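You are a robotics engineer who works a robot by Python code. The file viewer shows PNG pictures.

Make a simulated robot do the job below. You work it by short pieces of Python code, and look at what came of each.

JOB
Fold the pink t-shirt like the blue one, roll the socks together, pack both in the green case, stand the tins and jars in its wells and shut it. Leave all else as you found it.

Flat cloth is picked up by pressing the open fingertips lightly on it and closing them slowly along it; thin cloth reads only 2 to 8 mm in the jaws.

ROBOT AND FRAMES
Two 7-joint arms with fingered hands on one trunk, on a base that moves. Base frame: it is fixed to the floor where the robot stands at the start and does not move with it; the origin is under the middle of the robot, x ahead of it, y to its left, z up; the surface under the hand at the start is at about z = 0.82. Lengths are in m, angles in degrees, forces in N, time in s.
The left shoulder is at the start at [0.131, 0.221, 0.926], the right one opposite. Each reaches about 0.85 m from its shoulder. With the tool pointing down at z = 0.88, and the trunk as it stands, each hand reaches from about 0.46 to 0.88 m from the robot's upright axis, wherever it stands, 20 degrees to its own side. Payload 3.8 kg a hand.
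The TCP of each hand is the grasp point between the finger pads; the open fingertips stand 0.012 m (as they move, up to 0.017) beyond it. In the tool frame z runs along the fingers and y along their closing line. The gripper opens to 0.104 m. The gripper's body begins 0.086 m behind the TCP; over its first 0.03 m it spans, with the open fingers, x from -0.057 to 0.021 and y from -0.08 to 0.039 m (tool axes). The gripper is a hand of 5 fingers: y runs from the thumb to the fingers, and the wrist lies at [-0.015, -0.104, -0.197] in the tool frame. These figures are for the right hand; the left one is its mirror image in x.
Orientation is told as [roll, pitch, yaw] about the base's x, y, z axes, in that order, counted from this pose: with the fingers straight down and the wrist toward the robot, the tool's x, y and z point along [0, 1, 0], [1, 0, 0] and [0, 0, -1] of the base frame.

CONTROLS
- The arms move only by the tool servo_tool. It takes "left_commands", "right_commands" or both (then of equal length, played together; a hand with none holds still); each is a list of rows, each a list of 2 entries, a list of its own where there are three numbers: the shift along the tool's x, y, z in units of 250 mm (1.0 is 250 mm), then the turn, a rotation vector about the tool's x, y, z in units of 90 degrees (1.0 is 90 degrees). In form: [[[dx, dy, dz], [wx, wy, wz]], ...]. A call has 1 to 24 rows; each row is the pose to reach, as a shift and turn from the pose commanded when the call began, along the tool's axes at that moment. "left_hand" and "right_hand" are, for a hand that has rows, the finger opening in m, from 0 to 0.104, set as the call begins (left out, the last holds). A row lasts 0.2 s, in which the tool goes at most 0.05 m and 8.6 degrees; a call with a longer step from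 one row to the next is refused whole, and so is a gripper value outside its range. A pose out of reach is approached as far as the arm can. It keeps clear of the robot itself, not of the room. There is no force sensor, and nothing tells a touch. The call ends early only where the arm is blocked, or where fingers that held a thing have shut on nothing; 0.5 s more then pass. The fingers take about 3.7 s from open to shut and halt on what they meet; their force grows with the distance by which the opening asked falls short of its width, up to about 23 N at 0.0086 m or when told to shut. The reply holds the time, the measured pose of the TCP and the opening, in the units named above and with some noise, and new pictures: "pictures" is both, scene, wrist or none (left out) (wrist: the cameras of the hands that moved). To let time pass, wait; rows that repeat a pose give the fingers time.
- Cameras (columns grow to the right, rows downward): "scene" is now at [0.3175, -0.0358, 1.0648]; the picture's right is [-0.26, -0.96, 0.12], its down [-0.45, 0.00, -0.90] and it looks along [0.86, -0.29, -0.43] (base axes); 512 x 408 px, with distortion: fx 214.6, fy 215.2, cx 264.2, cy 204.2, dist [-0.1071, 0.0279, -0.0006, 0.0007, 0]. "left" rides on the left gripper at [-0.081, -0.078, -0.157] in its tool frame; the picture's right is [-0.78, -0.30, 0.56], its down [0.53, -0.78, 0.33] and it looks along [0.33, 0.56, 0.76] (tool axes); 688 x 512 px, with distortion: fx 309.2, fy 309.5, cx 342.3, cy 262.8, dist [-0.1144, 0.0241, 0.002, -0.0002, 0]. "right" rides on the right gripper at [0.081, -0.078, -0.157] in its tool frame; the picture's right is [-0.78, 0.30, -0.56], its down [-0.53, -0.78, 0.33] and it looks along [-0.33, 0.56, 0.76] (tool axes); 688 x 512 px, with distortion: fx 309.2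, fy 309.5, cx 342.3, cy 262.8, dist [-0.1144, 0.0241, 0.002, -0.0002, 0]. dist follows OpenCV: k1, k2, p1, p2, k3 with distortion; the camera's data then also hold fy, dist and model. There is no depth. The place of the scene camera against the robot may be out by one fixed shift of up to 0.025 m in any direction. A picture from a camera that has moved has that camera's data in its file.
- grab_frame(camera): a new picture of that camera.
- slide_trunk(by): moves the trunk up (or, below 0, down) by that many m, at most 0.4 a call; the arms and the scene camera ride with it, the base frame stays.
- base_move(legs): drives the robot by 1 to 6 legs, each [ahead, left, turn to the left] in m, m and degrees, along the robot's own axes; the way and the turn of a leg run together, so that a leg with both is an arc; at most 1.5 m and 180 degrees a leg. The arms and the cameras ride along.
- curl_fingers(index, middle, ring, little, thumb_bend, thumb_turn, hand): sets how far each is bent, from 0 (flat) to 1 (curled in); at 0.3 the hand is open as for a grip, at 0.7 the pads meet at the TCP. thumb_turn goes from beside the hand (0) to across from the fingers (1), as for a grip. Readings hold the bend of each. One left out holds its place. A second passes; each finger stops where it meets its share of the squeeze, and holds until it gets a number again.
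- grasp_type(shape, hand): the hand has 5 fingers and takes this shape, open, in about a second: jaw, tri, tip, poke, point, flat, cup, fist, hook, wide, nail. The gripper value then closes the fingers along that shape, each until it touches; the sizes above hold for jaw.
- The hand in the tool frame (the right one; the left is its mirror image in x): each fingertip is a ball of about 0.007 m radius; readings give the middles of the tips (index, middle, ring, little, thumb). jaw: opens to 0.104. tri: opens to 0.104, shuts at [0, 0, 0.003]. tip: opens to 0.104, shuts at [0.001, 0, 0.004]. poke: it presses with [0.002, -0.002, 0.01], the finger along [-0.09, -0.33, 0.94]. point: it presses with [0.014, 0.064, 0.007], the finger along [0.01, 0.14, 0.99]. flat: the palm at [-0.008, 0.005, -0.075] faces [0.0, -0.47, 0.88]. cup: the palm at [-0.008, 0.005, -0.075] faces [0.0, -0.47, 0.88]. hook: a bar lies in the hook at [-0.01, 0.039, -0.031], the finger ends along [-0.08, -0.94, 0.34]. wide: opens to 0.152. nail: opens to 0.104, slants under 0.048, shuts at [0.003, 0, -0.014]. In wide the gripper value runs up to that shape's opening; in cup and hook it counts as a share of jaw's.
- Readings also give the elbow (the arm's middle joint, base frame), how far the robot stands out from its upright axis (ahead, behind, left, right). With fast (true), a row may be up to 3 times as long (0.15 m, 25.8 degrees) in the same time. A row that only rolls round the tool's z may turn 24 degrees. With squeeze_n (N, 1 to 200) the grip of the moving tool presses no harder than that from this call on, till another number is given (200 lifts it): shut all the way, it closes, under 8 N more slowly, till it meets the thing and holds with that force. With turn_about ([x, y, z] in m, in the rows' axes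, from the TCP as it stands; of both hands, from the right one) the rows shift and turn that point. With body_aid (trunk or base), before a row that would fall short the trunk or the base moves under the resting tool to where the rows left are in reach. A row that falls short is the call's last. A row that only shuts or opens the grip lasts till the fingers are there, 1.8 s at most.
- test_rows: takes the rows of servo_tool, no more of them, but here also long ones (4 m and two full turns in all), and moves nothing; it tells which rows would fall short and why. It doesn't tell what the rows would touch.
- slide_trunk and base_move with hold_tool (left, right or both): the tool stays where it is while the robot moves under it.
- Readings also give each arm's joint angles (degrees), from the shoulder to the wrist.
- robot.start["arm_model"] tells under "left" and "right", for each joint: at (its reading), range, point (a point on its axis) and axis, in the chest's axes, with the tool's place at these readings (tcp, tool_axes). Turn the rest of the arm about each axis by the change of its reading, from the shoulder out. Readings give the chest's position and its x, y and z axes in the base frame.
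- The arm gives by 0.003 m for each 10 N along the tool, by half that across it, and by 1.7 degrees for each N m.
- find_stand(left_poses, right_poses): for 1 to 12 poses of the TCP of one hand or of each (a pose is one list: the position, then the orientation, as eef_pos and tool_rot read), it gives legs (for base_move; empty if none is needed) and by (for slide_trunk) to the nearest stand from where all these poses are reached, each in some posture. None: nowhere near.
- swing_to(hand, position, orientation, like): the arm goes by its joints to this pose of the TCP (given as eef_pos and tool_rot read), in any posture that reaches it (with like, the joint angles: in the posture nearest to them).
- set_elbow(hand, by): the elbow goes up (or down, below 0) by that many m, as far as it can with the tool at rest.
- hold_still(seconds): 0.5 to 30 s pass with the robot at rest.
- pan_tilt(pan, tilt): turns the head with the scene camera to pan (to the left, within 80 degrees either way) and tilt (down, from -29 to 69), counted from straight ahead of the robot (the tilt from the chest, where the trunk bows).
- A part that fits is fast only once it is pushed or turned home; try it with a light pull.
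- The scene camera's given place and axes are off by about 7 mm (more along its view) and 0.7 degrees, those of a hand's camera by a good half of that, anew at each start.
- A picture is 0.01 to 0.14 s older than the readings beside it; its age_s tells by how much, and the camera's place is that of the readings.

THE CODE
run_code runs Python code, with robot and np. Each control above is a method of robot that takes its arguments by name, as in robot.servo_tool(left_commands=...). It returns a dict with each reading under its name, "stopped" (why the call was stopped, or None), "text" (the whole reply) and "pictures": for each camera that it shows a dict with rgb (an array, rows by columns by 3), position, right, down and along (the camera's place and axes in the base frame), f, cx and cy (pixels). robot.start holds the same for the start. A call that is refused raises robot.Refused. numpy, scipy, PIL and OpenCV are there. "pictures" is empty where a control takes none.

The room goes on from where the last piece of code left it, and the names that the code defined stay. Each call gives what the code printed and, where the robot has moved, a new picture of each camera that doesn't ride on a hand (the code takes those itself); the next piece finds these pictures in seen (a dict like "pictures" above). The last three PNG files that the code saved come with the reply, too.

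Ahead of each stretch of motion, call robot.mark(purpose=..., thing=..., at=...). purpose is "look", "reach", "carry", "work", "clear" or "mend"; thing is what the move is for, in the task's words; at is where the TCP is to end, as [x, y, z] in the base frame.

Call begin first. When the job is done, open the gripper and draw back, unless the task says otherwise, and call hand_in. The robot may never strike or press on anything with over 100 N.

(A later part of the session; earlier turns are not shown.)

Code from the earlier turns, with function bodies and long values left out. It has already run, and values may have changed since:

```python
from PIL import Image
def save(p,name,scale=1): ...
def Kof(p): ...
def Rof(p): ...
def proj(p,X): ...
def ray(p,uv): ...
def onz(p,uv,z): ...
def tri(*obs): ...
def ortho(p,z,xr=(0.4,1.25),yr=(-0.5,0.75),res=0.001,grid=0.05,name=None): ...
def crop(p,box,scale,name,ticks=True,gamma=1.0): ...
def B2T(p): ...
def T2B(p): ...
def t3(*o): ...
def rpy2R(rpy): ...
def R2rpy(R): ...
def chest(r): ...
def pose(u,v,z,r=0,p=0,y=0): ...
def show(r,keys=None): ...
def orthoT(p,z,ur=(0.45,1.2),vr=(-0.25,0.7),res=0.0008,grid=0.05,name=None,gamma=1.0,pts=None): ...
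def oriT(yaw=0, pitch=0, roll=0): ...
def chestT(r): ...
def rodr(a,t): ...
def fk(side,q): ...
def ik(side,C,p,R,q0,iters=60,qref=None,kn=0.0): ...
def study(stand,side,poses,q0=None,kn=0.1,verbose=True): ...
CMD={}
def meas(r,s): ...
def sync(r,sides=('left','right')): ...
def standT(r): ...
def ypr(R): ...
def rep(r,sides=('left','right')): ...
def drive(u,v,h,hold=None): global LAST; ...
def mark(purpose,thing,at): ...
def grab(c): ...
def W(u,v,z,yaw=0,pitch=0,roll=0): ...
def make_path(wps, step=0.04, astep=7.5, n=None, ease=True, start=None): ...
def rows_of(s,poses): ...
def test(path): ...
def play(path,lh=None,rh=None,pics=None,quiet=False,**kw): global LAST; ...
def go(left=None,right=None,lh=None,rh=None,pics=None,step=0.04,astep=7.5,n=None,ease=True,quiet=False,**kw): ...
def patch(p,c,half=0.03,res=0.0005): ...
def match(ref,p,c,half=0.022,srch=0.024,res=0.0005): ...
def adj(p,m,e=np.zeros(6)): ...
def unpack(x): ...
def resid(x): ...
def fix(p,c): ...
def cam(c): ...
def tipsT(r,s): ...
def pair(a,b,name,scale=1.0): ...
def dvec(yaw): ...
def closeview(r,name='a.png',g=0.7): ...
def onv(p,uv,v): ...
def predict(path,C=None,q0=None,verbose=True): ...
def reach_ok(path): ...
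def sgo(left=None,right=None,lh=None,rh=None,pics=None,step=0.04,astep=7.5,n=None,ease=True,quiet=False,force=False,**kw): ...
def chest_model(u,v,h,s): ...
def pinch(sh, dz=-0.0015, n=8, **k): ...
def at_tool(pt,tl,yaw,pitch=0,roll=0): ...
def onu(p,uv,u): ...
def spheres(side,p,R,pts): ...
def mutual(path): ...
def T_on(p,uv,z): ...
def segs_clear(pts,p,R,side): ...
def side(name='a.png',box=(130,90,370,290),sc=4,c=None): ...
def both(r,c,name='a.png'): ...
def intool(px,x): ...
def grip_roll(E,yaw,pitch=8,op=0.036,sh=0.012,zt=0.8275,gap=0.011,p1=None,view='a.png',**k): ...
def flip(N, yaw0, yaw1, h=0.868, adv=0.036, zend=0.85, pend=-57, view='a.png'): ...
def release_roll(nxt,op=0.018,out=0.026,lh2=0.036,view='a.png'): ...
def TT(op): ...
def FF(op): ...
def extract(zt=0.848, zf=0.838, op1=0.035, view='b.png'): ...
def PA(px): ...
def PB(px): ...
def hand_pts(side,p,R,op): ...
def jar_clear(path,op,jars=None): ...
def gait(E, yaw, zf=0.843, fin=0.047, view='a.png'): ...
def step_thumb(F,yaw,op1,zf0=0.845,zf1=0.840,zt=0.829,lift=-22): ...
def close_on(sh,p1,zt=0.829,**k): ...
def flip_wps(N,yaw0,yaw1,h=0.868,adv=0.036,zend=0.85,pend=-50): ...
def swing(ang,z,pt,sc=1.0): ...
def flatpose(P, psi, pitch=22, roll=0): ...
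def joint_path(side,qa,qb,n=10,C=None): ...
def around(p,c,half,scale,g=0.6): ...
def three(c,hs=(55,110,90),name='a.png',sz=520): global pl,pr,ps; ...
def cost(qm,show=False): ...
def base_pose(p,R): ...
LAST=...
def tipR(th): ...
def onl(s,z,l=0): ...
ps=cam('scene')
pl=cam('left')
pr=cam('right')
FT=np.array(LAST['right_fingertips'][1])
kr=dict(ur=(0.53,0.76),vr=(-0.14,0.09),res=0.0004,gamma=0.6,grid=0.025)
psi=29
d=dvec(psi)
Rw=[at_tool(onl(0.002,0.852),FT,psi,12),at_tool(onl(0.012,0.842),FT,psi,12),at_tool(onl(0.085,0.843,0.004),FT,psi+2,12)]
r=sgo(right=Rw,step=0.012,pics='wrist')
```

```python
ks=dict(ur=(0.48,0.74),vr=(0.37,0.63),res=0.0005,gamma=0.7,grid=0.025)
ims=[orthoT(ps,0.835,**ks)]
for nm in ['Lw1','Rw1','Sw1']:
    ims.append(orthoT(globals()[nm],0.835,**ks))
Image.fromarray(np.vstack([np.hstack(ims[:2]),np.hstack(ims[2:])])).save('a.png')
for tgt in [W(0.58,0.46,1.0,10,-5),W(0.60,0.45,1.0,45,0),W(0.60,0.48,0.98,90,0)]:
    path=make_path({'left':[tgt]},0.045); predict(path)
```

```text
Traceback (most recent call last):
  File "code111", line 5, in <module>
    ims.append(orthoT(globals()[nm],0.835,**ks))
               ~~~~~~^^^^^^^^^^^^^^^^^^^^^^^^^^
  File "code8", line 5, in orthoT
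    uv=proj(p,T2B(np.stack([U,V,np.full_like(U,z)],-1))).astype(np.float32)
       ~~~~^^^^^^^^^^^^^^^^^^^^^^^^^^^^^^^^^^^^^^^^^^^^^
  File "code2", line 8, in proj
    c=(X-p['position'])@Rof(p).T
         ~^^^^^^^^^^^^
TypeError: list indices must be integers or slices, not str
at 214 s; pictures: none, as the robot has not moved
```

```python
ks=dict(ur=(0.48,0.74),vr=(0.37,0.63),res=0.0005,gamma=0.7,grid=0.025)
Image.fromarray(np.hstack([orthoT(ps,0.835,**ks),around(ps,(0.6,0.5,0.83),55,520,0.7)])).save('a.png')
for tgt in [W(0.58,0.46,1.0,10,-5),W(0.60,0.45,1.0,45,0),W(0.60,0.48,0.98,90,0),W(0.60,0.48,0.98,-20,0)]:
    path=make_path({'left':[tgt]},0.045); predict(path)
for tgt in [W(0.60,0.42,1.0,80,0),W(0.60,0.50,0.86,90,0)]:
    path=make_path({'right':[W(0.58,-0.03,0.98,40,10),tgt]},0.045); predict(path)
```

```text
left 11 rows; err 0.000 mg 9 min clr wall,counter,table [-0.09  0.18  0.2 ] end q [104.  89. -97. 134.  63. -75.  62.] elb [0.25 0.68 1.2 ]
left 11 rows; err 0.000 mg 13 min clr wall,counter,table [-0.07  0.18  0.2 ] end q [ 107.   72. -102.  131.   56.  -97.  105.] elb [0.33 0.66 1.21]
left 14 rows; err 0.000 mg 1 min clr wall,counter,table [-0.04  0.18  0.19] end q [ 104.   61. -103.  115.   70. -114.  143.] elb [0.38 0.63 1.21]
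left 12 rows; err 0.000 mg 16 min clr wall,counter,table [-0.1   0.18  0.19] end q [ 99.  95. -97. 126.  77. -52.  18.] elb [0.22 0.69 1.19]
right 16 rows; err 0.000 mg 6 min clr wall,counter,table [0.17 0.09 0.04] end q [ 68. -17. -55.  67.  56. -77. -16.] elb [0.44 0.05 1.09]
right 18 rows; err 0.044 mg 0 min clr wall,counter,table [0.09 0.09 0.05] end q [  80.  -23. -100.   41.  103.  -43.  -33.] elb [0.43 0.08 1.13]
at 214 s; pictures: a.png
```

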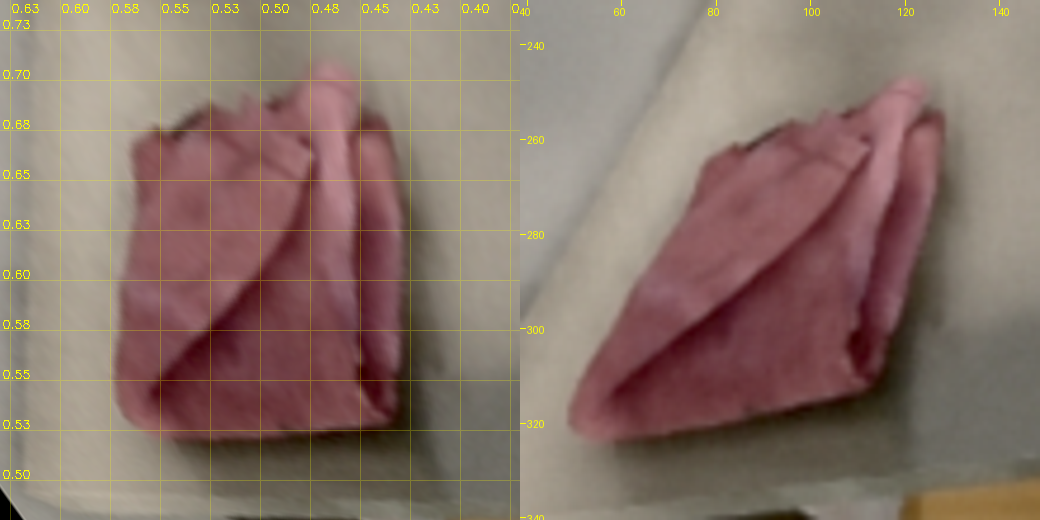

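```python
P_,R_,pts,ax=fk('left',np.array([0,0,0,2,0,0,0.])); print('upper',np.linalg.norm(pts[3]-pts[1]).round(3),'fore',np.linalg.norm(pts[5]-pts[3]).round(3),'max',np.linalg.norm(pts[5]-pts[1]).round(3),'flange in tool',(R_.T@ax[6]).round(2), pts[1].round(3))
print({k:LAST[k] for k in LAST if 'stands' in k or 'chest' in k})
pick=[((0.665,0.50,0.83),(0,5,0)),((0.63,0.50,0.99),(0,5,0))]
place=[((1.07,0.16,0.99),(0,35,0)),((1.04,0.16,0.93),(0,30,0)),((0.965,0.16,0.87),(0,20,0))]
for st in [(0.20,0.174,0),(0.20,0.06,0),(0.18,0.10,-10)]:
    for s in (0.0,0.1):
        print(st,s); study((*st,s),'left',pick+place)
```

```text
upper 0.293 fore 0.329 max 0.621 flange in tool [-0.  -0.6 -0.8] [0.04  0.221 0.   ]
{'stands out': [0.58, 0.36, 0.36, 0.48], 'chest position': [0.2057, 0.1082, 1.2004], 'chest axes': [[0.9082, -0.4085, -0.0908], [0.4102, 0.912, 0.0001], [0.0828, -0.0373, 0.9959]]}
(0.2, 0.174, 0) 0.0
l (0.665, 0.5, 0.83) (0, 5, 0) err 0.000 mg 2 lat 0.44 clr [-0.03  0.55  0.01] [  36.   47.   28.  142.   58. -110.   24.] elb [0.39 0.62 0.75]
l (0.63, 0.5, 0.99) (0, 5, 0) err 0.000 mg 1 lat 0.50 clr [-0.09  0.57  0.07] [  81.   75.    5.  127.   89. -114.   38.] elb [0.41 0.68 0.91]
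l (1.07, 0.16, 0.99) (0, 35, 0) err 0.000 mg 12 lat 0.15 clr [0.19 0.2  0.06] [115. -10. -36.  37.   3. -58.  36.] elb [0.62 0.33 0.95]
l (1.04, 0.16, 0.93) (0, 30, 0) err 0.000 mg 16 lat 0.17 clr [0.19 0.2  0.01] [103.  -7. -36.  55.   1. -68.  36.] elb [0.62 0.34 0.89]
l (0.965, 0.16, 0.87) (0, 20, 0) err 0.000 mg 20 lat 0.19 clr [ 0.19  0.2  -0.04] [ 92.  -3. -36.  76.   3. -85.  36.] elb [0.61 0.36 0.83]
(0.2, 0.174, 0) 0.1
l (0.665, 0.5, 0.83) (0, 5, 0) err 0.000 mg 8 lat 0.42 clr [-0.    0.55  0.05] [  8.  41.  18. 135.  41. -87.  18.] elb [0.28 0.59 0.84]
l (0.63, 0.5, 0.99) (0, 5, 0) err 0.000 mg 2 lat 0.46 clr [-0.04  0.57  0.09] [  37.   52.   20.  136.   61. -113.   27.] elb [0.37 0.63 0.9 ]
l (1.07, 0.16, 0.99) (0, 35, 0) err 0.013 mg 0 lat 0.10 clr [0.19 0.2  0.19] [107. -20. -44.   2.   2. -30.  45.] elb [0.54 0.28 1.09]
l (1.04, 0.16, 0.93) (0, 30, 0) err 0.007 mg 0 lat 0.10 clr [0.19 0.2  0.14] [104. -20. -47.   2.   6. -32.  45.] elb [0.54 0.27 1.07]
l (0.965, 0.16, 0.87) (0, 20, 0) err 0.048 mg 0 lat 0.09 clr [0.19 0.2  0.08] [102. -23. -43.   2.  11. -43.  39.] elb [0.54 0.26 1.06]
(0.2, 0.06, 0) 0.0
l (0.665, 0.5, 0.83) (0, 5, 0) err 0.000 mg 6 lat 0.44 clr [0.08 0.5  0.02] [  31.   45.   44.  127.   60. -109.    2.] elb [0.37 0.5  0.74]
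l (0.63, 0.5, 0.99) (0, 5, 0) err 0.000 mg 0 lat 0.51 clr [0.02 0.5  0.07] [  51.   74.   38.  114.   84. -115.   16.] elb [0.38 0.57 0.88]
l (1.07, 0.16, 0.99) (0, 35, 0) err 0.111 mg 0 lat 0.36 clr [0.17 0.2  0.08] [-54. 147. 100.  68.  41. -55.  55.] elb [0.59 0.42 0.98]
l (1.04, 0.16, 0.93) (0, 30, 0) err 0.070 mg 0 lat 0.36 clr [0.17 0.2  0.07] [-58. 147. 100.  74.  41. -59.  57.] elb [0.59 0.42 0.96]
l (0.965, 0.16, 0.87) (0, 20, 0) err 0.001 mg 0 lat 0.36 clr [0.17 0.2  0.08] [-42. 147.  75.  88.  58. -58.  68.] elb [0.57 0.42 1.02]
(0.2, 0.06, 0) 0.1
l (0.665, 0.5, 0.83) (0, 5, 0) err 0.000 mg 22 lat 0.42 clr [0.08 0.53 0.05] [  7.  39.  34. 122.  50. -85.  -2.] elb [0.27 0.48 0.83]
l (0.63, 0.5, 0.99) (0, 5, 0) err 0.000 mg 2 lat 0.45 clr [0.08 0.53 0.1 ] [  32.   49.   37.  122.   60. -112.    4.] elb [0.35 0.51 0.89]
l (1.07, 0.16, 0.99) (0, 35, 0) err 0.000 mg 24 lat 0.21 clr [0.31 0.2  0.13] [ 91.   1. -33.  39.   5. -43.  30.] elb [0.57 0.27 1.01]
l (1.04, 0.16, 0.93) (0, 30, 0) err 0.000 mg 27 lat 0.23 clr [0.3  0.2  0.08] [ 81.   5. -33.  53.   4. -50.  30.] elb [0.56 0.29 0.96]
l (0.965, 0.16, 0.87) (0, 20, 0) err 0.000 mg 33 lat 0.26 clr [0.27 0.2  0.02] [ 69.  10. -33.  73.   7. -65.  30.] elb [0.53 0.32 0.9 ]
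(0.18, 0.1, -10) 0.0
l (0.665, 0.5, 0.83) (0, 5, 0) err 0.000 mg 0 lat 0.43 clr [ 0.08  0.5  -0.  ] [  26.   41.   58.  132.   58. -115.    2.] elb [0.4  0.5  0.72]
l (0.63, 0.5, 0.99) (0, 5, 0) err 0.000 mg 0 lat 0.51 clr [0.01 0.5  0.07] [   6.   75.   85.  118.   87. -115.   19.] elb [0.38 0.58 0.88]
l (1.07, 0.16, 0.99) (0, 35, 0) err 0.027 mg 0 lat 0.36 clr [0.2 0.2 0.1] [-40. 147.  76.  65.  52. -50.  62.] elb [0.61 0.39 1.03]
l (1.04, 0.16, 0.93) (0, 30, 0) err 0.000 mg 0 lat 0.36 clr [0.2 0.2 0.1] [-35. 147.  65.  74.  56. -49.  70.] elb [0.6  0.39 1.04]
l (0.965, 0.16, 0.87) (0, 20, 0) err 0.000 mg 0 lat 0.36 clr [0.19 0.2  0.08] [-21. 147.  45.  91.  68. -47.  80.] elb [0.57 0.4  1.09]
(0.18, 0.1, -10) 0.1
l (0.665, 0.5, 0.83) (0, 5, 0) err 0.000 mg 16 lat 0.39 clr [0.08 0.54 0.05] [  1.  31.  47. 128.  47. -90.  -3.] elb [0.29 0.48 0.81]
l (0.63, 0.5, 0.99) (0, 5, 0) err 0.000 mg 0 lat 0.46 clr [0.06 0.54 0.08] [  19.   49.   53.  128.   61. -115.    8.] elb [0.37 0.53 0.88]
l (1.07, 0.16, 0.99) (0, 35, 0) err 0.000 mg 33 lat 0.26 clr [0.29 0.2  0.11] [ 87.  11. -31.  48.   2. -48.  33.] elb [0.58 0.29 0.99]
l (1.04, 0.16, 0.93) (0, 30, 0) err 0.000 mg 36 lat 0.27 clr [0.28 0.2  0.07] [ 78.  13. -30.  58.   2. -54.  33.] elb [0.57 0.31 0.94]
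l (0.965, 0.16, 0.87) (0, 20, 0) err 0.000 mg 40 lat 0.30 clr [0.25 0.2  0.02] [ 66.  18. -29.  77.   6. -68.  34.] elb [0.54 0.34 0.89]
at 214 s; pictures: none, as the robot has not moved
```

```python
pF=CMD['right'][0]+CMD['right'][1]@FT
Rw=[at_tool(pF+[-0.004,-0.002,0.03],FT,psi+2,12),at_tool([0.60,-0.02,0.95],FT,35,8)]
Lw=[W(0.655,0.09,0.99,-4,-8,-10),W(0.64,0.27,1.0,0,8,0)]
path=make_path({'left':Lw,'right':Rw},0.04); print(mutual(path).min())
mark('clear','socks',Rw[-1][0])
r=sgo(left=Lw,right=Rw,step=0.04,pics='wrist')
r=robot.set_elbow(hand='left',by=-0.22); LAST=r; sync(r,['left']); rep(r,['left'])
three((0.71,0.0,0.84),hs=(45,60,70))
```

```text
0.11
left 8 rows; err 0.000 mg 16 min clr wall,counter,table [-0.01  0.18  0.2 ] end q [ 105.   52. -103.  128.   46.  -76.   87.] elb [0.41 0.6  1.23]
right 8 rows; err 0.000 mg 4 min clr wall,counter,table [0.64 0.09 0.03] end q [-23.  51.  17. 139.  63. -61. -10.] elb [ 0.11 -0.28  1.03]
Traceback (most recent call last):
  File "code114", line 7, in <module>
    r=sgo(left=Lw,right=Rw,step=0.04,pics='wrist')
  File "code30", line 25, in sgo
    raise RuntimeError('not played')
RuntimeError: not played
at 214 s; pictures: scene
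```

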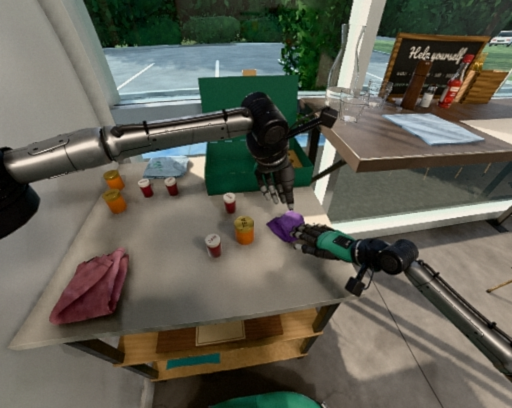

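```python
mark('reach','pink t-shirt',(0.64,0.27,1.0))
r=robot.set_elbow(hand='left',by=-0.16); LAST=r; sync(r,['left']); rep(r,['left'])
Rw=[at_tool(pF+[-0.004,-0.002,0.03],FT,psi+2,12),at_tool([0.62,0.0,0.95],FT,40,10)]
Lw=[W(0.655,0.09,0.99,-4,-5,-10),W(0.65,0.29,1.0,0,15,0)]
path=make_path({'left':Lw,'right':Rw},0.04); print(mutual(path).min()); predict(path)
```

```text
t 215.9 stopped None stand [ 0.155  0.174 -2.7  ] trunk [-0.272, 0.184]
  left p [0.6602 0.031  0.9749] ypr [ -5.  -15.  -14.9] dev [0. 0. 0.] gap 0.0237 q [57.0, -4.8, -44.3, 82.3, 26.4, -96.8, 55.6] elb [0.44 0.34 1.04]
0.11
left 8 rows; err 0.000 mg 12 min clr wall,counter,table [0.03 0.18 0.15] end q [ 38.  40. -38. 131.  15. -92.  53.] elb [0.36 0.56 1.01]
right 8 rows; err 0.000 mg 10 min clr wall,counter,table [0.64 0.09 0.03] end q [-14.  53.   9. 133.  66. -59. -15.] elb [ 0.14 -0.28  1.02]
at 216 s; pictures: scene
```

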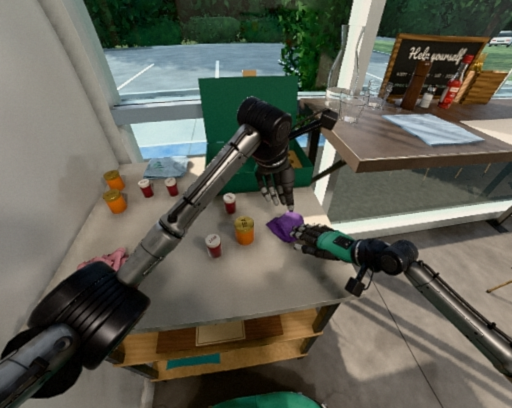

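```python
Lw=[W(0.66,0.09,0.99,-4,-5,-10),W(0.66,0.24,1.0,0,12,0)]
mark('reach','pink t-shirt',(0.66,0.24,1.0))
r=sgo(left=Lw,right=Rw,step=0.04,pics='wrist')
three((0.71,0.0,0.84),hs=(45,70,70))
Ssock=(ps,pl,pr)
print(T_on(ps,(348,300),0.82), T_on(ps,(180,329),0.82))
```

```text
left 7 rows; err 0.000 mg 15 min clr wall,counter,table [0.08 0.18 0.15] end q [ 45.  30. -44. 124.  13. -97.  53.] elb [0.39 0.51 1.01]
right 7 rows; err 0.000 mg 10 min clr wall,counter,table [0.64 0.09 0.03] end q [-14.  53.   9. 133.  66. -58. -15.] elb [ 0.14 -0.28  1.03]
t 217.8 stopped None stand [ 0.155  0.174 -2.7  ] trunk [-0.272, 0.184]
  left p [0.6597 0.2394 0.9997] ypr [-0.  11.9 -0.1] dev [-0.3 -0.6 -0.3] gap 0.0237 q [54.9, 36.9, -53.7, 123.8, 20.6, -94.6, 62.3] elb [0.41 0.54 1.05]
  right p [ 0.535  -0.0573  0.9114] ypr [39.7 10.  -0.4] dev [ 0.1 -0.5 -0.7] gap 0.0958 q [-14.0, 52.6, 9.1, 133.8, 65.3, -58.4, -14.4] elb [ 0.14 -0.28  1.02]
[ 0.475  -0.0823  0.82  ] [0.4805 0.2904 0.82  ]
at 218 s; pictures: scene, a.png
```

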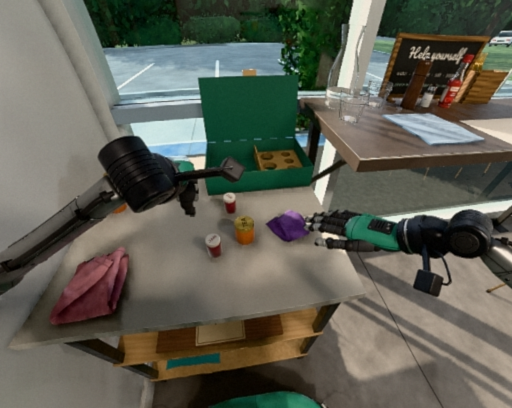

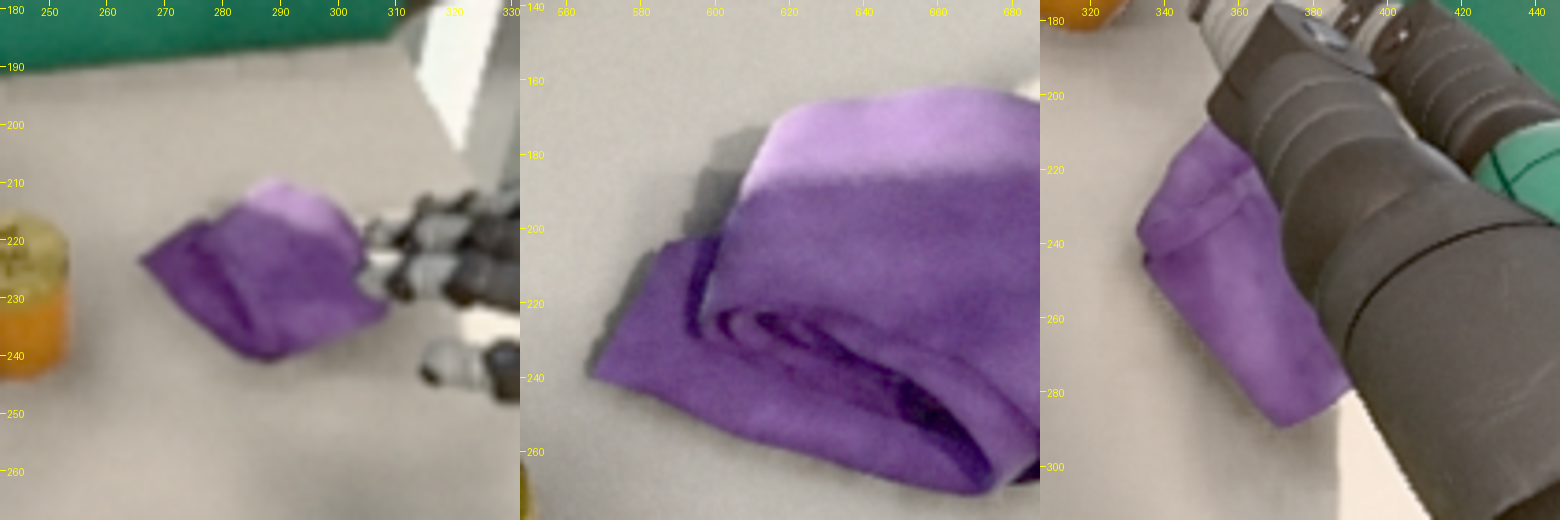

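```python
acc=np.mean([cam('left')['rgb'].astype(float) for i in range(8)],axis=0)
pp=dict(pl); a=acc[195:280,580:688].mean(2); a=np.clip((a-np.percentile(a,1))/(np.percentile(a,75)-np.percentile(a,1)),0,1)**0.9
Image.fromarray((255*a).astype(np.uint8)).resize((1296,1020),Image.LANCZOS).save('l.png')
save(pl,'a.png')
```

```text
at 218 s; pictures: l.png, a.png
```

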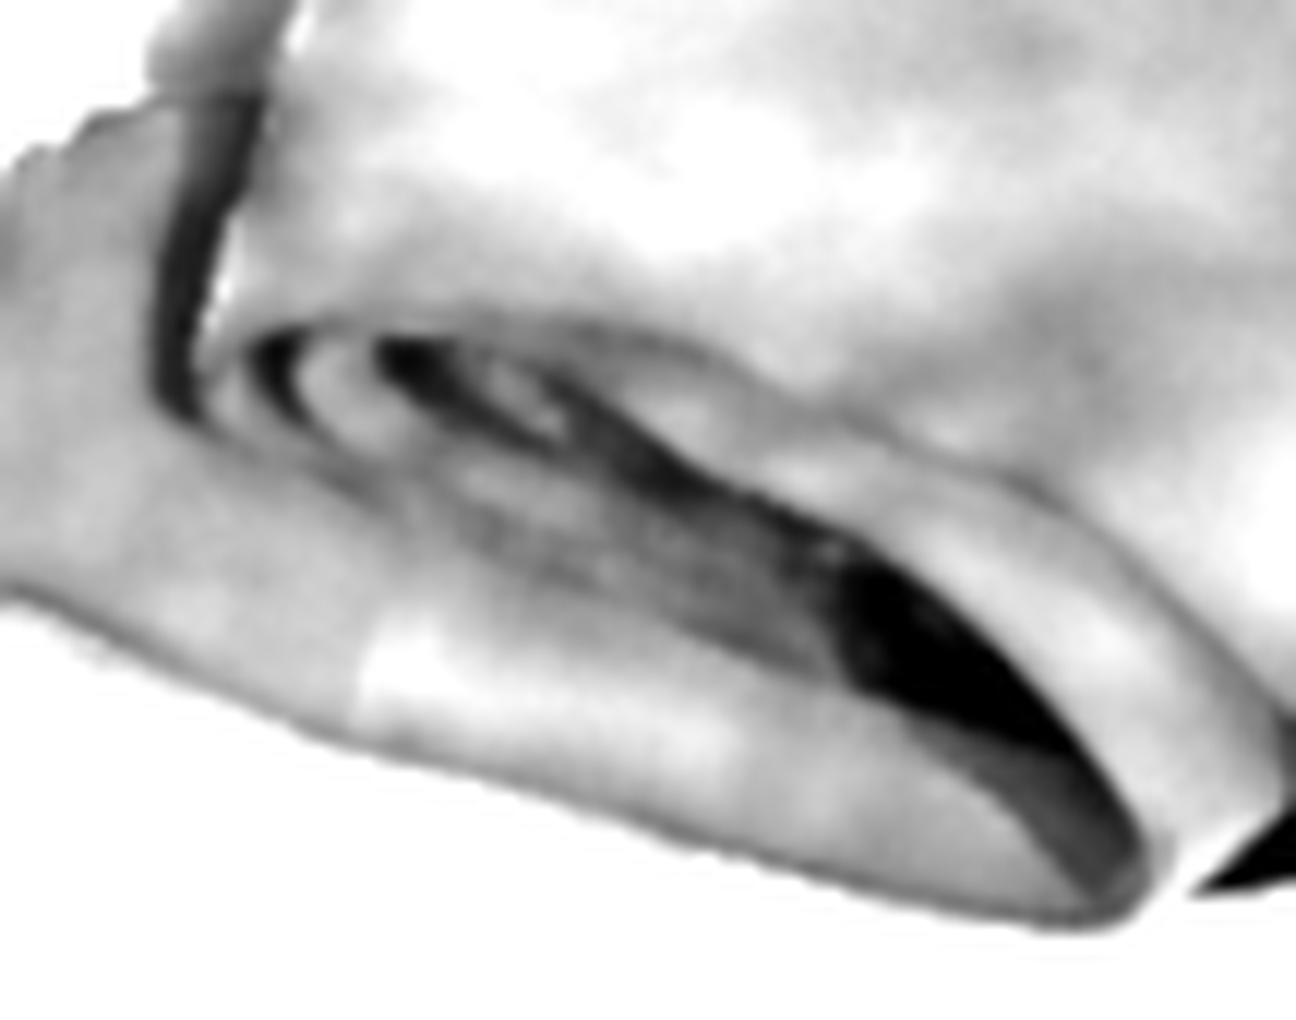

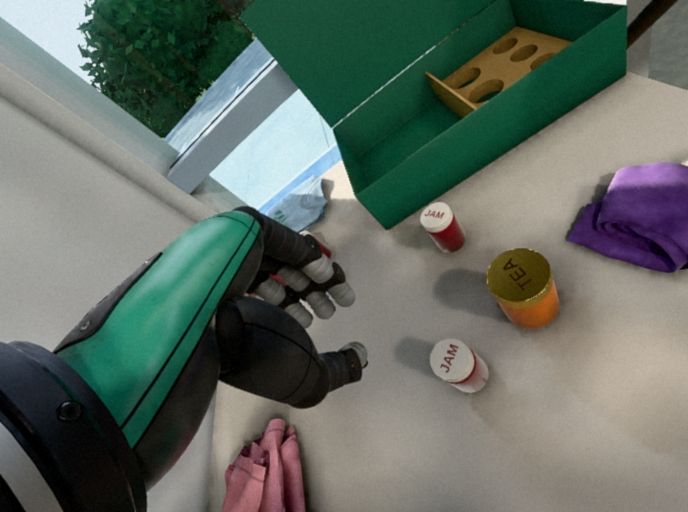

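```python
print('front fold L',T_on(pl,(596.5,225),0.838), t3((pl,(596.5,225)),(ps,(278,216))))
print('inner rear L',T_on(pl,(651,246.7),0.836))
print('rear fold L',T_on(pl,(675.5,268),0.828), t3((pl,(673,270)),(ps,(287,240))))
print('cuff L',T_on(pl,(567,240),0.827), t3((pl,(567,240)),(ps,(266,223.5))))
print('front fold R',t3((pl,(620,168)),(ps,(287,210))))
print('rear R',T_on(ps,(308.5,232),0.828),T_on(pr,(372,289),0.826))
k2=dict(ur=(0.62,0.80),vr=(-0.08,0.10),res=0.0003,gamma=0.6,grid=0.02)
Image.fromarray(np.hstack([orthoT(pl,0.84,**k2),orthoT(ps,0.84,**k2)])).save('a.png')
for yaw in (25,):
    dd=dvec(yaw)
    for endp in [(0.66,-0.025),(0.62,-0.04)]:
        Rw=[W(0.67,-0.02,0.90,yaw,12),W(0.69,-0.01,0.835,yaw,10),W(0.69,-0.01,0.90,yaw,-10),W(endp[0]-0.02,endp[1]-0.01,0.89,yaw,-35),W(*endp,0.855,yaw,-55)]
        path=make_path({'right':Rw},0.025); predict(path); print(reach_ok(path), mutual(path).min())
```

```text
front fold L [0.7235 0.0395 0.838 ] (array([0.7127, 0.0391, 0.8677]), [0.0117, 0.0117])
inner rear L [0.6802 0.0221 0.836 ]
rear fold L [0.658  0.0194 0.828 ] (array([0.6586, 0.0184, 0.8308]), [0.0045, 0.0045])
cuff L [0.7321 0.0654 0.827 ] (array([0.7362, 0.0607, 0.823 ]), [0.0035, 0.0035])
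front fold R (array([ 0.7532, -0.009 ,  0.8542]), [0.0002, 0.0002])
rear R [ 0.6802 -0.0555  0.828 ] [ 0.6767 -0.0446  0.826 ]
right 19 rows; err 0.000 mg 4 min clr wall,counter,table [0.53 0.06 0.05] end q [  65.    9.  -46.   44.   41. -109.   -6.] elb [ 0.44 -0.09  1.07]
True 0.09
right 20 rows; err 0.000 mg 0 min clr wall,counter,table [0.55 0.06 0.05] end q [  57.   18.  -45.   64.   44. -115.   -0.] elb [ 0.41 -0.13  1.04]
True 0.09
at 218 s; pictures: scene, a.png
```

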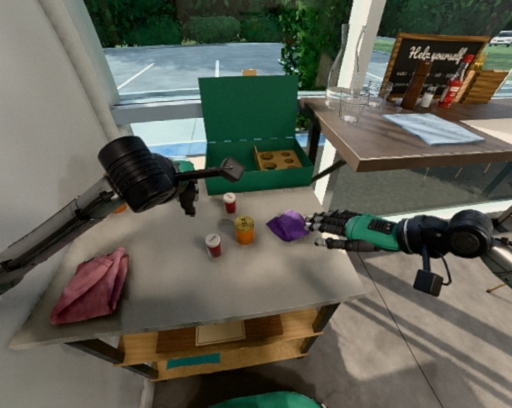

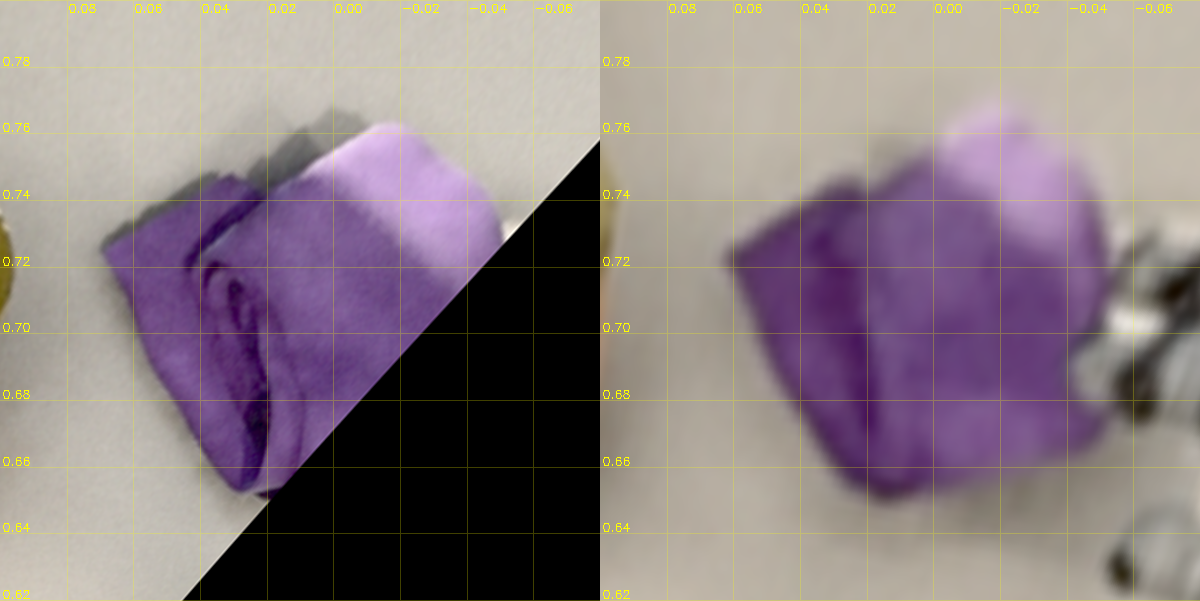

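```python
psi=31; d=dvec(psi); nL=np.array([-d[1],d[0],0.]); P0=np.array([0.697,-0.004,0.0])
op=0.04
g=at_tool(onl(-0.019,0.8395,0.003),TT(op),psi,8)
Rw=[(g[0]+[-0.03,-0.012,0.06],oriT(psi+2,9)),(g[0]+[-0.003,-0.002,0.022],g[1]),g]
Lw=[W(0.665,0.235,0.995,-10,12),W(0.67,0.23,0.99,-20,12),W(0.67,0.23,0.99,-22,12)]
mark('reach','socks',g[0])
r=robot.grasp_type(shape='jaw',hand='right'); LAST=r
path=make_path({'left':Lw,'right':Rw},0.022); print(mutual(path).min(), jar_clear(path,0.06))
r=sgo(left=Lw,right=Rw,rh=op,step=0.02,pics='wrist')
print(tipsT(r,'right').round(3))
three((0.70,0.0,0.84),hs=(45,80,110))
```

```text
0.14 {'lTEA1': 0.107, 'lJAM1': 0.09, 'lJAM2': 0.141, 'rTEA1': 0.078, 'rJAM1': 0.182, 'rJAM2': 0.125}
left 12 rows; err 0.000 mg 20 min clr wall,counter,table [0.02 0.32 0.19] end q [ 53.  44. -51. 121.  35. -73.  43.] elb [0.39 0.57 1.06]
right 12 rows; err 0.000 mg 11 min clr wall,counter,table [0.6  0.06 0.07] end q [ 28.  33. -27.  98.  44. -59.  -7.] elb [ 0.3  -0.2   0.97]
t 221.6 stopped None stand [ 0.155  0.174 -2.7  ] trunk [-0.272, 0.184]
  left p [0.6702 0.2296 0.9896] ypr [-21.8  12.    0. ] dev [ 0.2 -0.4 -0.4] gap 0.0237 q [52.9, 43.4, -50.7, 121.3, 34.2, -74.0, 42.9] elb [0.39 0.57 1.06]
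  right p [0.7021 0.0014 0.8469] ypr [31.1  8.1 -0.3] dev [ 0.1 -1.1 -0.4] gap 0.0407 q [27.9, 32.7, -26.8, 98.5, 44.0, -58.6, -6.7] elb [ 0.3  -0.2   0.97]
[[ 0.722  0.02   0.847]
 [ 0.731  0.006  0.847]
 [ 0.74  -0.007  0.851]
 [ 0.749 -0.021  0.864]
 [ 0.679 -0.012  0.84 ]]
at 222 s; pictures: scene, a.png
```

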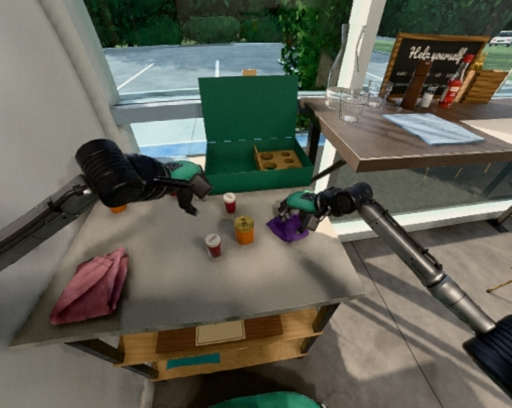

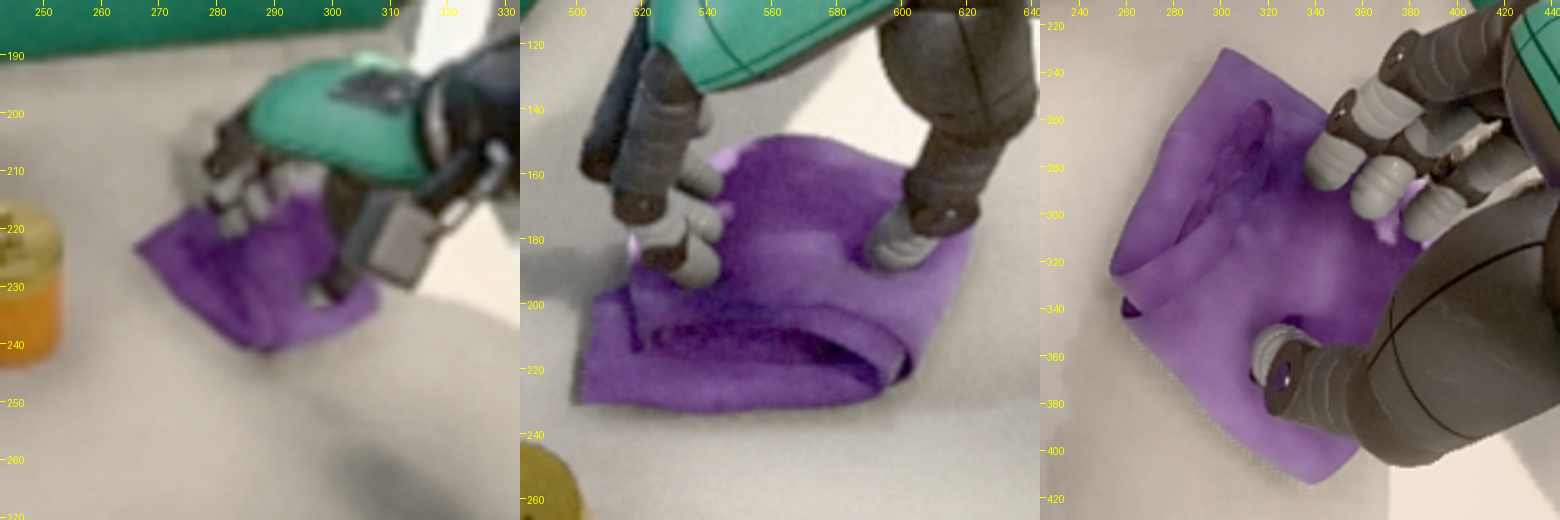

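```python
th0=onl(-0.019,0.8375,0.003); F=onl(-0.019+0.045,0.8435,0.003)
seq=[at_tool(th0,TT(0.034),psi,8)]
for o in (0.029,0.0235,0.018,0.0125,0.007,0.002,0.0,0.0): seq.append(at_tool(F,FF(o),psi,8))
mark('work','socks',seq[-1][0])
r=play({'right':seq},rh=0.0,pics='wrist'); print(tipsT(r,'right').round(3), r['right_finger_gap'])
three((0.70,0.0,0.84),hs=(45,80,110),name='b.png')
p_=CMD['right'][0]
r=sgo(right=[(p_+[0,0,0.026]-0.004*d,oriT(psi,-2))],step=0.012,pics='wrist',quiet=True)
three((0.70,0.0,0.85),hs=(45,80,110))
```

```text
t 223.9 stopped None stand [ 0.155  0.174 -2.7  ] trunk [-0.272, 0.184]
  right p [0.7132 0.0084 0.8467] ypr [31.   8.1 -0.4] dev [-0.3 -1.  -0.1] gap 0.0 q [30.0, 30.9, -27.8, 95.9, 43.4, -58.6, -7.0] elb [ 0.31 -0.19  0.97]
[[ 0.714  0.015  0.844]
 [ 0.723  0.002  0.843]
 [ 0.727 -0.015  0.847]
 [ 0.736 -0.029  0.86 ]
 [ 0.701 -0.     0.84 ]] 0.0
at 226 s; pictures: scene, b.png, a.png
```

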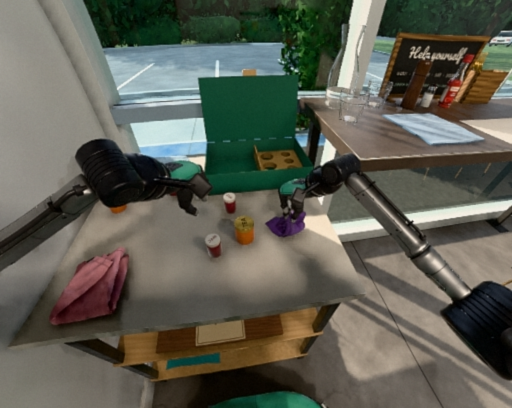

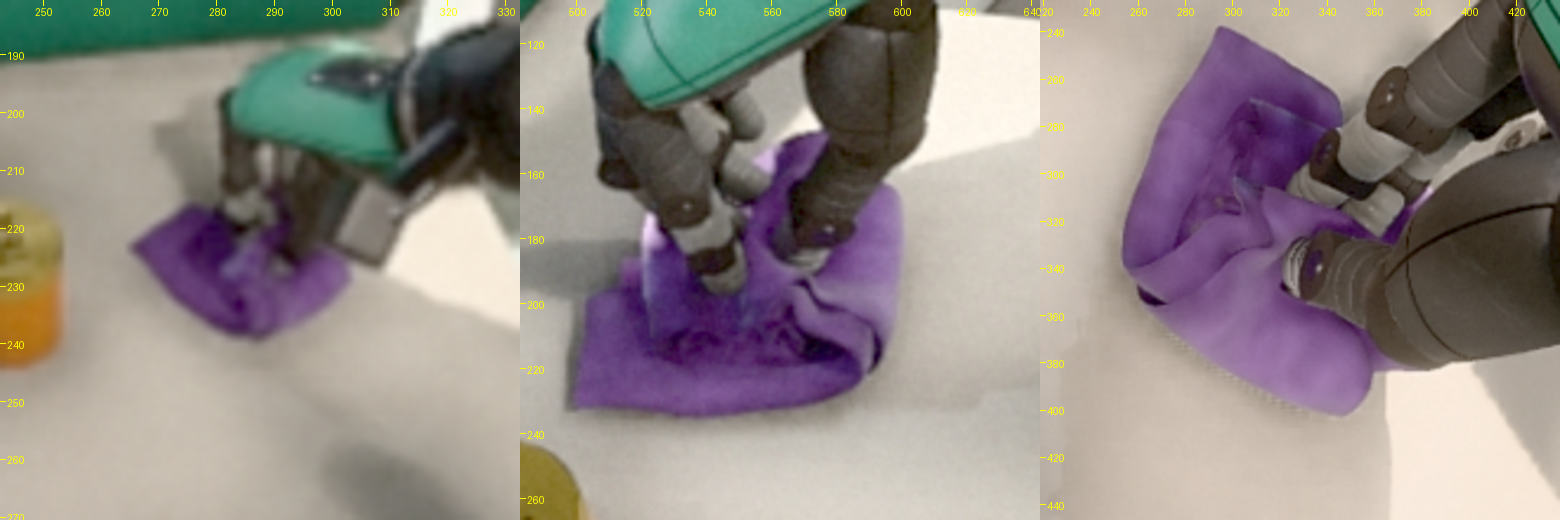

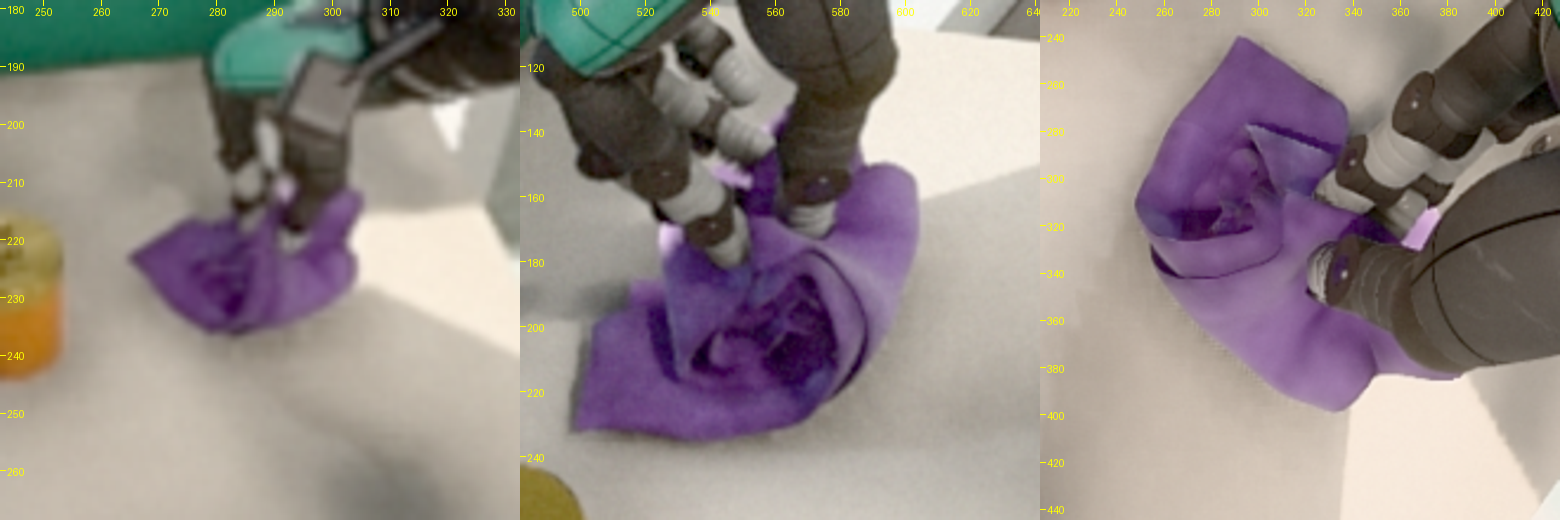

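```python
def zoom(c,box,name,n=8,scale=10,g=0.8,pc=80):
    acc=np.mean([cam(c)['rgb'].astype(float) for i in range(n)],axis=0)[box[1]:box[3],box[0]:box[2]]
    lo=np.percentile(acc,0.5); a=np.clip((acc-lo)/(np.percentile(acc,pc)-lo),0,1)**g
    Image.fromarray((255*a).astype(np.uint8)).resize((a.shape[1]*scale,a.shape[0]*scale),Image.LANCZOS).save(name)
zoom('left',(495,140,610,240),'l.png',pc=65)
zoom('right',(240,250,350,370),'r.png',scale=8,pc=65)
```

```text
at 226 s; pictures: l.png, r.png
```

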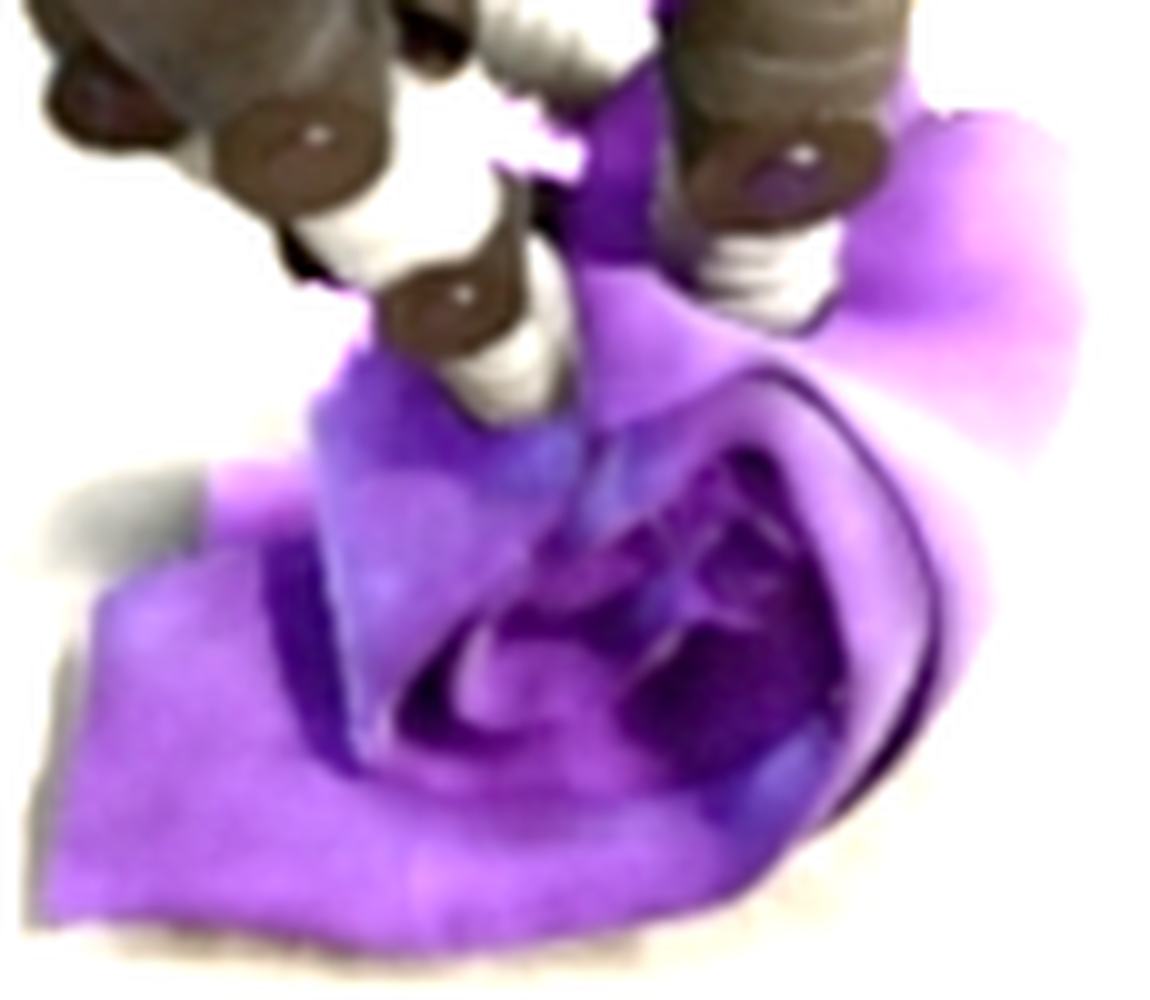

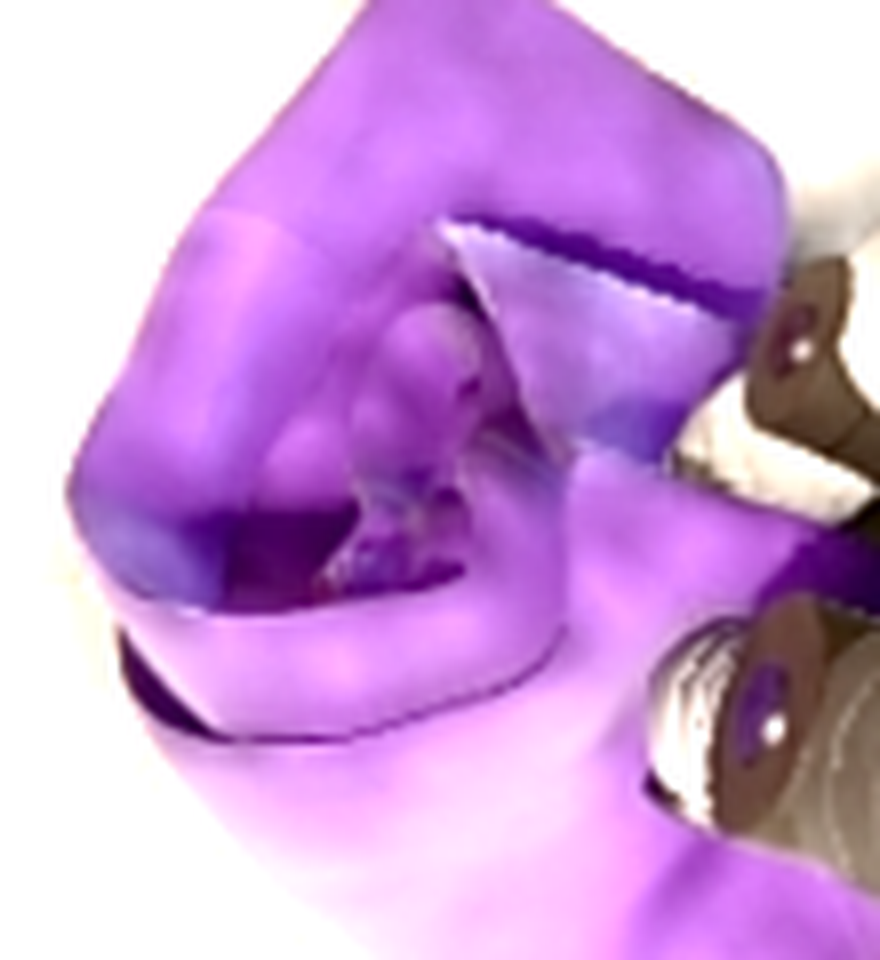

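```python
Rw=[(onl(0.008,0.897,0.003),oriT(psi,-20)),(onl(-0.02,0.893,0.004),oriT(psi-2,-42)),(onl(-0.02,0.874,0.006),oriT(psi-3,-51))]
path=make_path({'right':Rw},0.014); print(mutual(path).min(), jar_clear(path,0.0))
mark('work','socks',Rw[-1][0])
r=sgo(right=Rw,step=0.014,pics='wrist')
three((0.68,-0.01,0.85),hs=(45,80,110))
```

```text
0.07 {'rTEA1': 0.076, 'rJAM1': 0.172, 'rJAM2': 0.117}
right 8 rows; err 0.000 mg 6 min clr wall,counter,table [0.52 0.06 0.08] end q [  68.    9.  -47.   45.   43. -108.   -7.] elb [ 0.45 -0.08  1.08]
t 228.3 stopped None stand [ 0.155  0.174 -2.7  ] trunk [-0.272, 0.184]
  right p [ 0.677  -0.0106  0.8738] ypr [ 27.2 -51.3  -0.7] dev [ 0.2 -1.5 -0.2] gap 0.0 q [68.5, 9.1, -49.8, 44.5, 44.9, -107.0, -6.1] elb [ 0.45 -0.08  1.08]
at 229 s; pictures: scene, a.png
```

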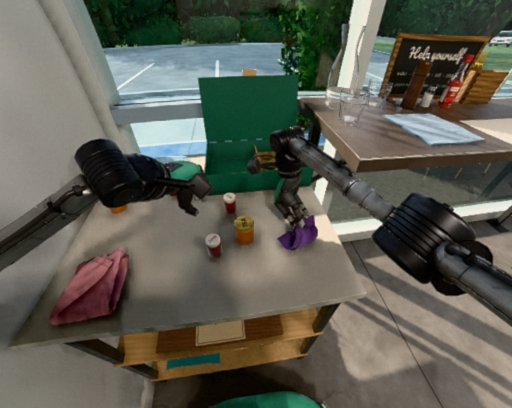

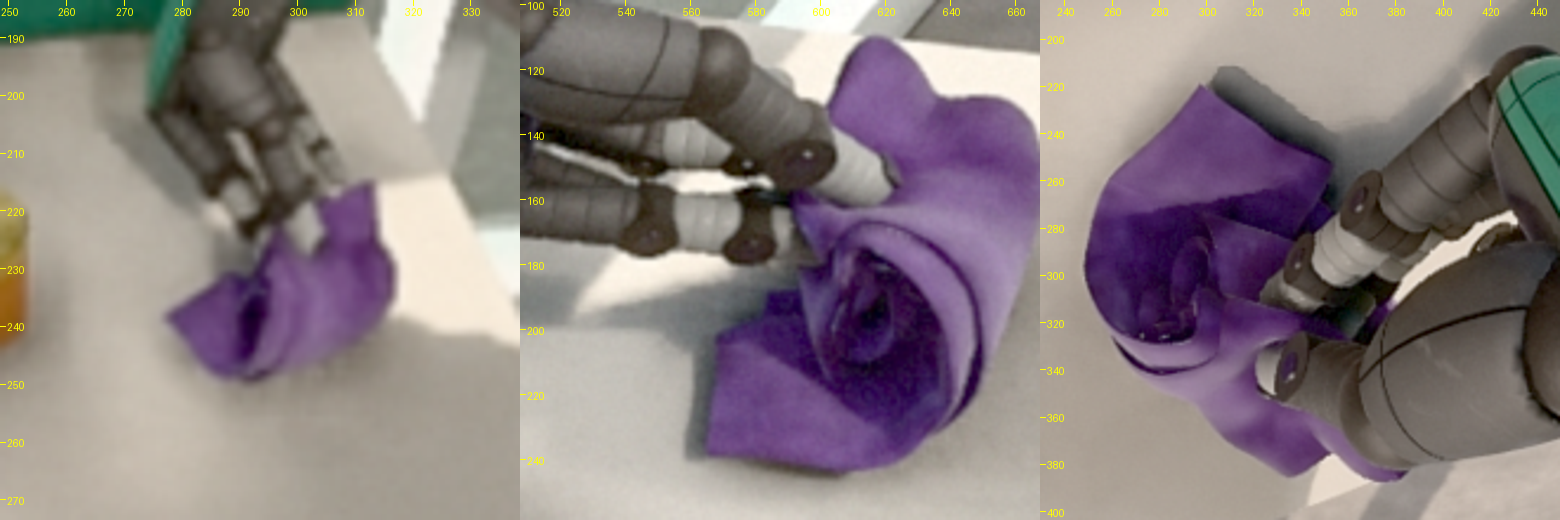

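```python
Rw=[(onl(-0.017,0.866,0.007),oriT(psi-4,-51)),(onl(0.0,0.858,0.009),oriT(psi-4,-49)),(onl(0.018,0.849,0.011),oriT(psi-4,-46))]
path=make_path({'right':Rw},0.01); print(mutual(path).min(), jar_clear(path,0.0))
mark('work','socks',Rw[-1][0])
r=sgo(right=Rw,step=0.01,pics='wrist')
three((0.69,0.0,0.84),hs=(45,80,110))
```

```text
0.06 {'rTEA1': 0.072, 'rJAM1': 0.154, 'rJAM2': 0.085}
right 6 rows; err 0.000 mg 8 min clr wall,counter,table [0.5  0.1  0.06] end q [ 72.   2. -50.  29.  44. -96.  -9.] elb [ 0.46 -0.05  1.1 ]
t 230.1 stopped None stand [ 0.155  0.174 -2.7  ] trunk [-0.272, 0.184]
  right p [0.7074 0.0137 0.8494] ypr [ 26.4 -46.   -0.7] dev [ 0.6 -1.   0.4] gap 0.0 q [72.1, 1.8, -49.7, 29.6, 43.4, -95.8, -9.2] elb [ 0.46 -0.05  1.1 ]
at 230 s; pictures: scene, a.png
```

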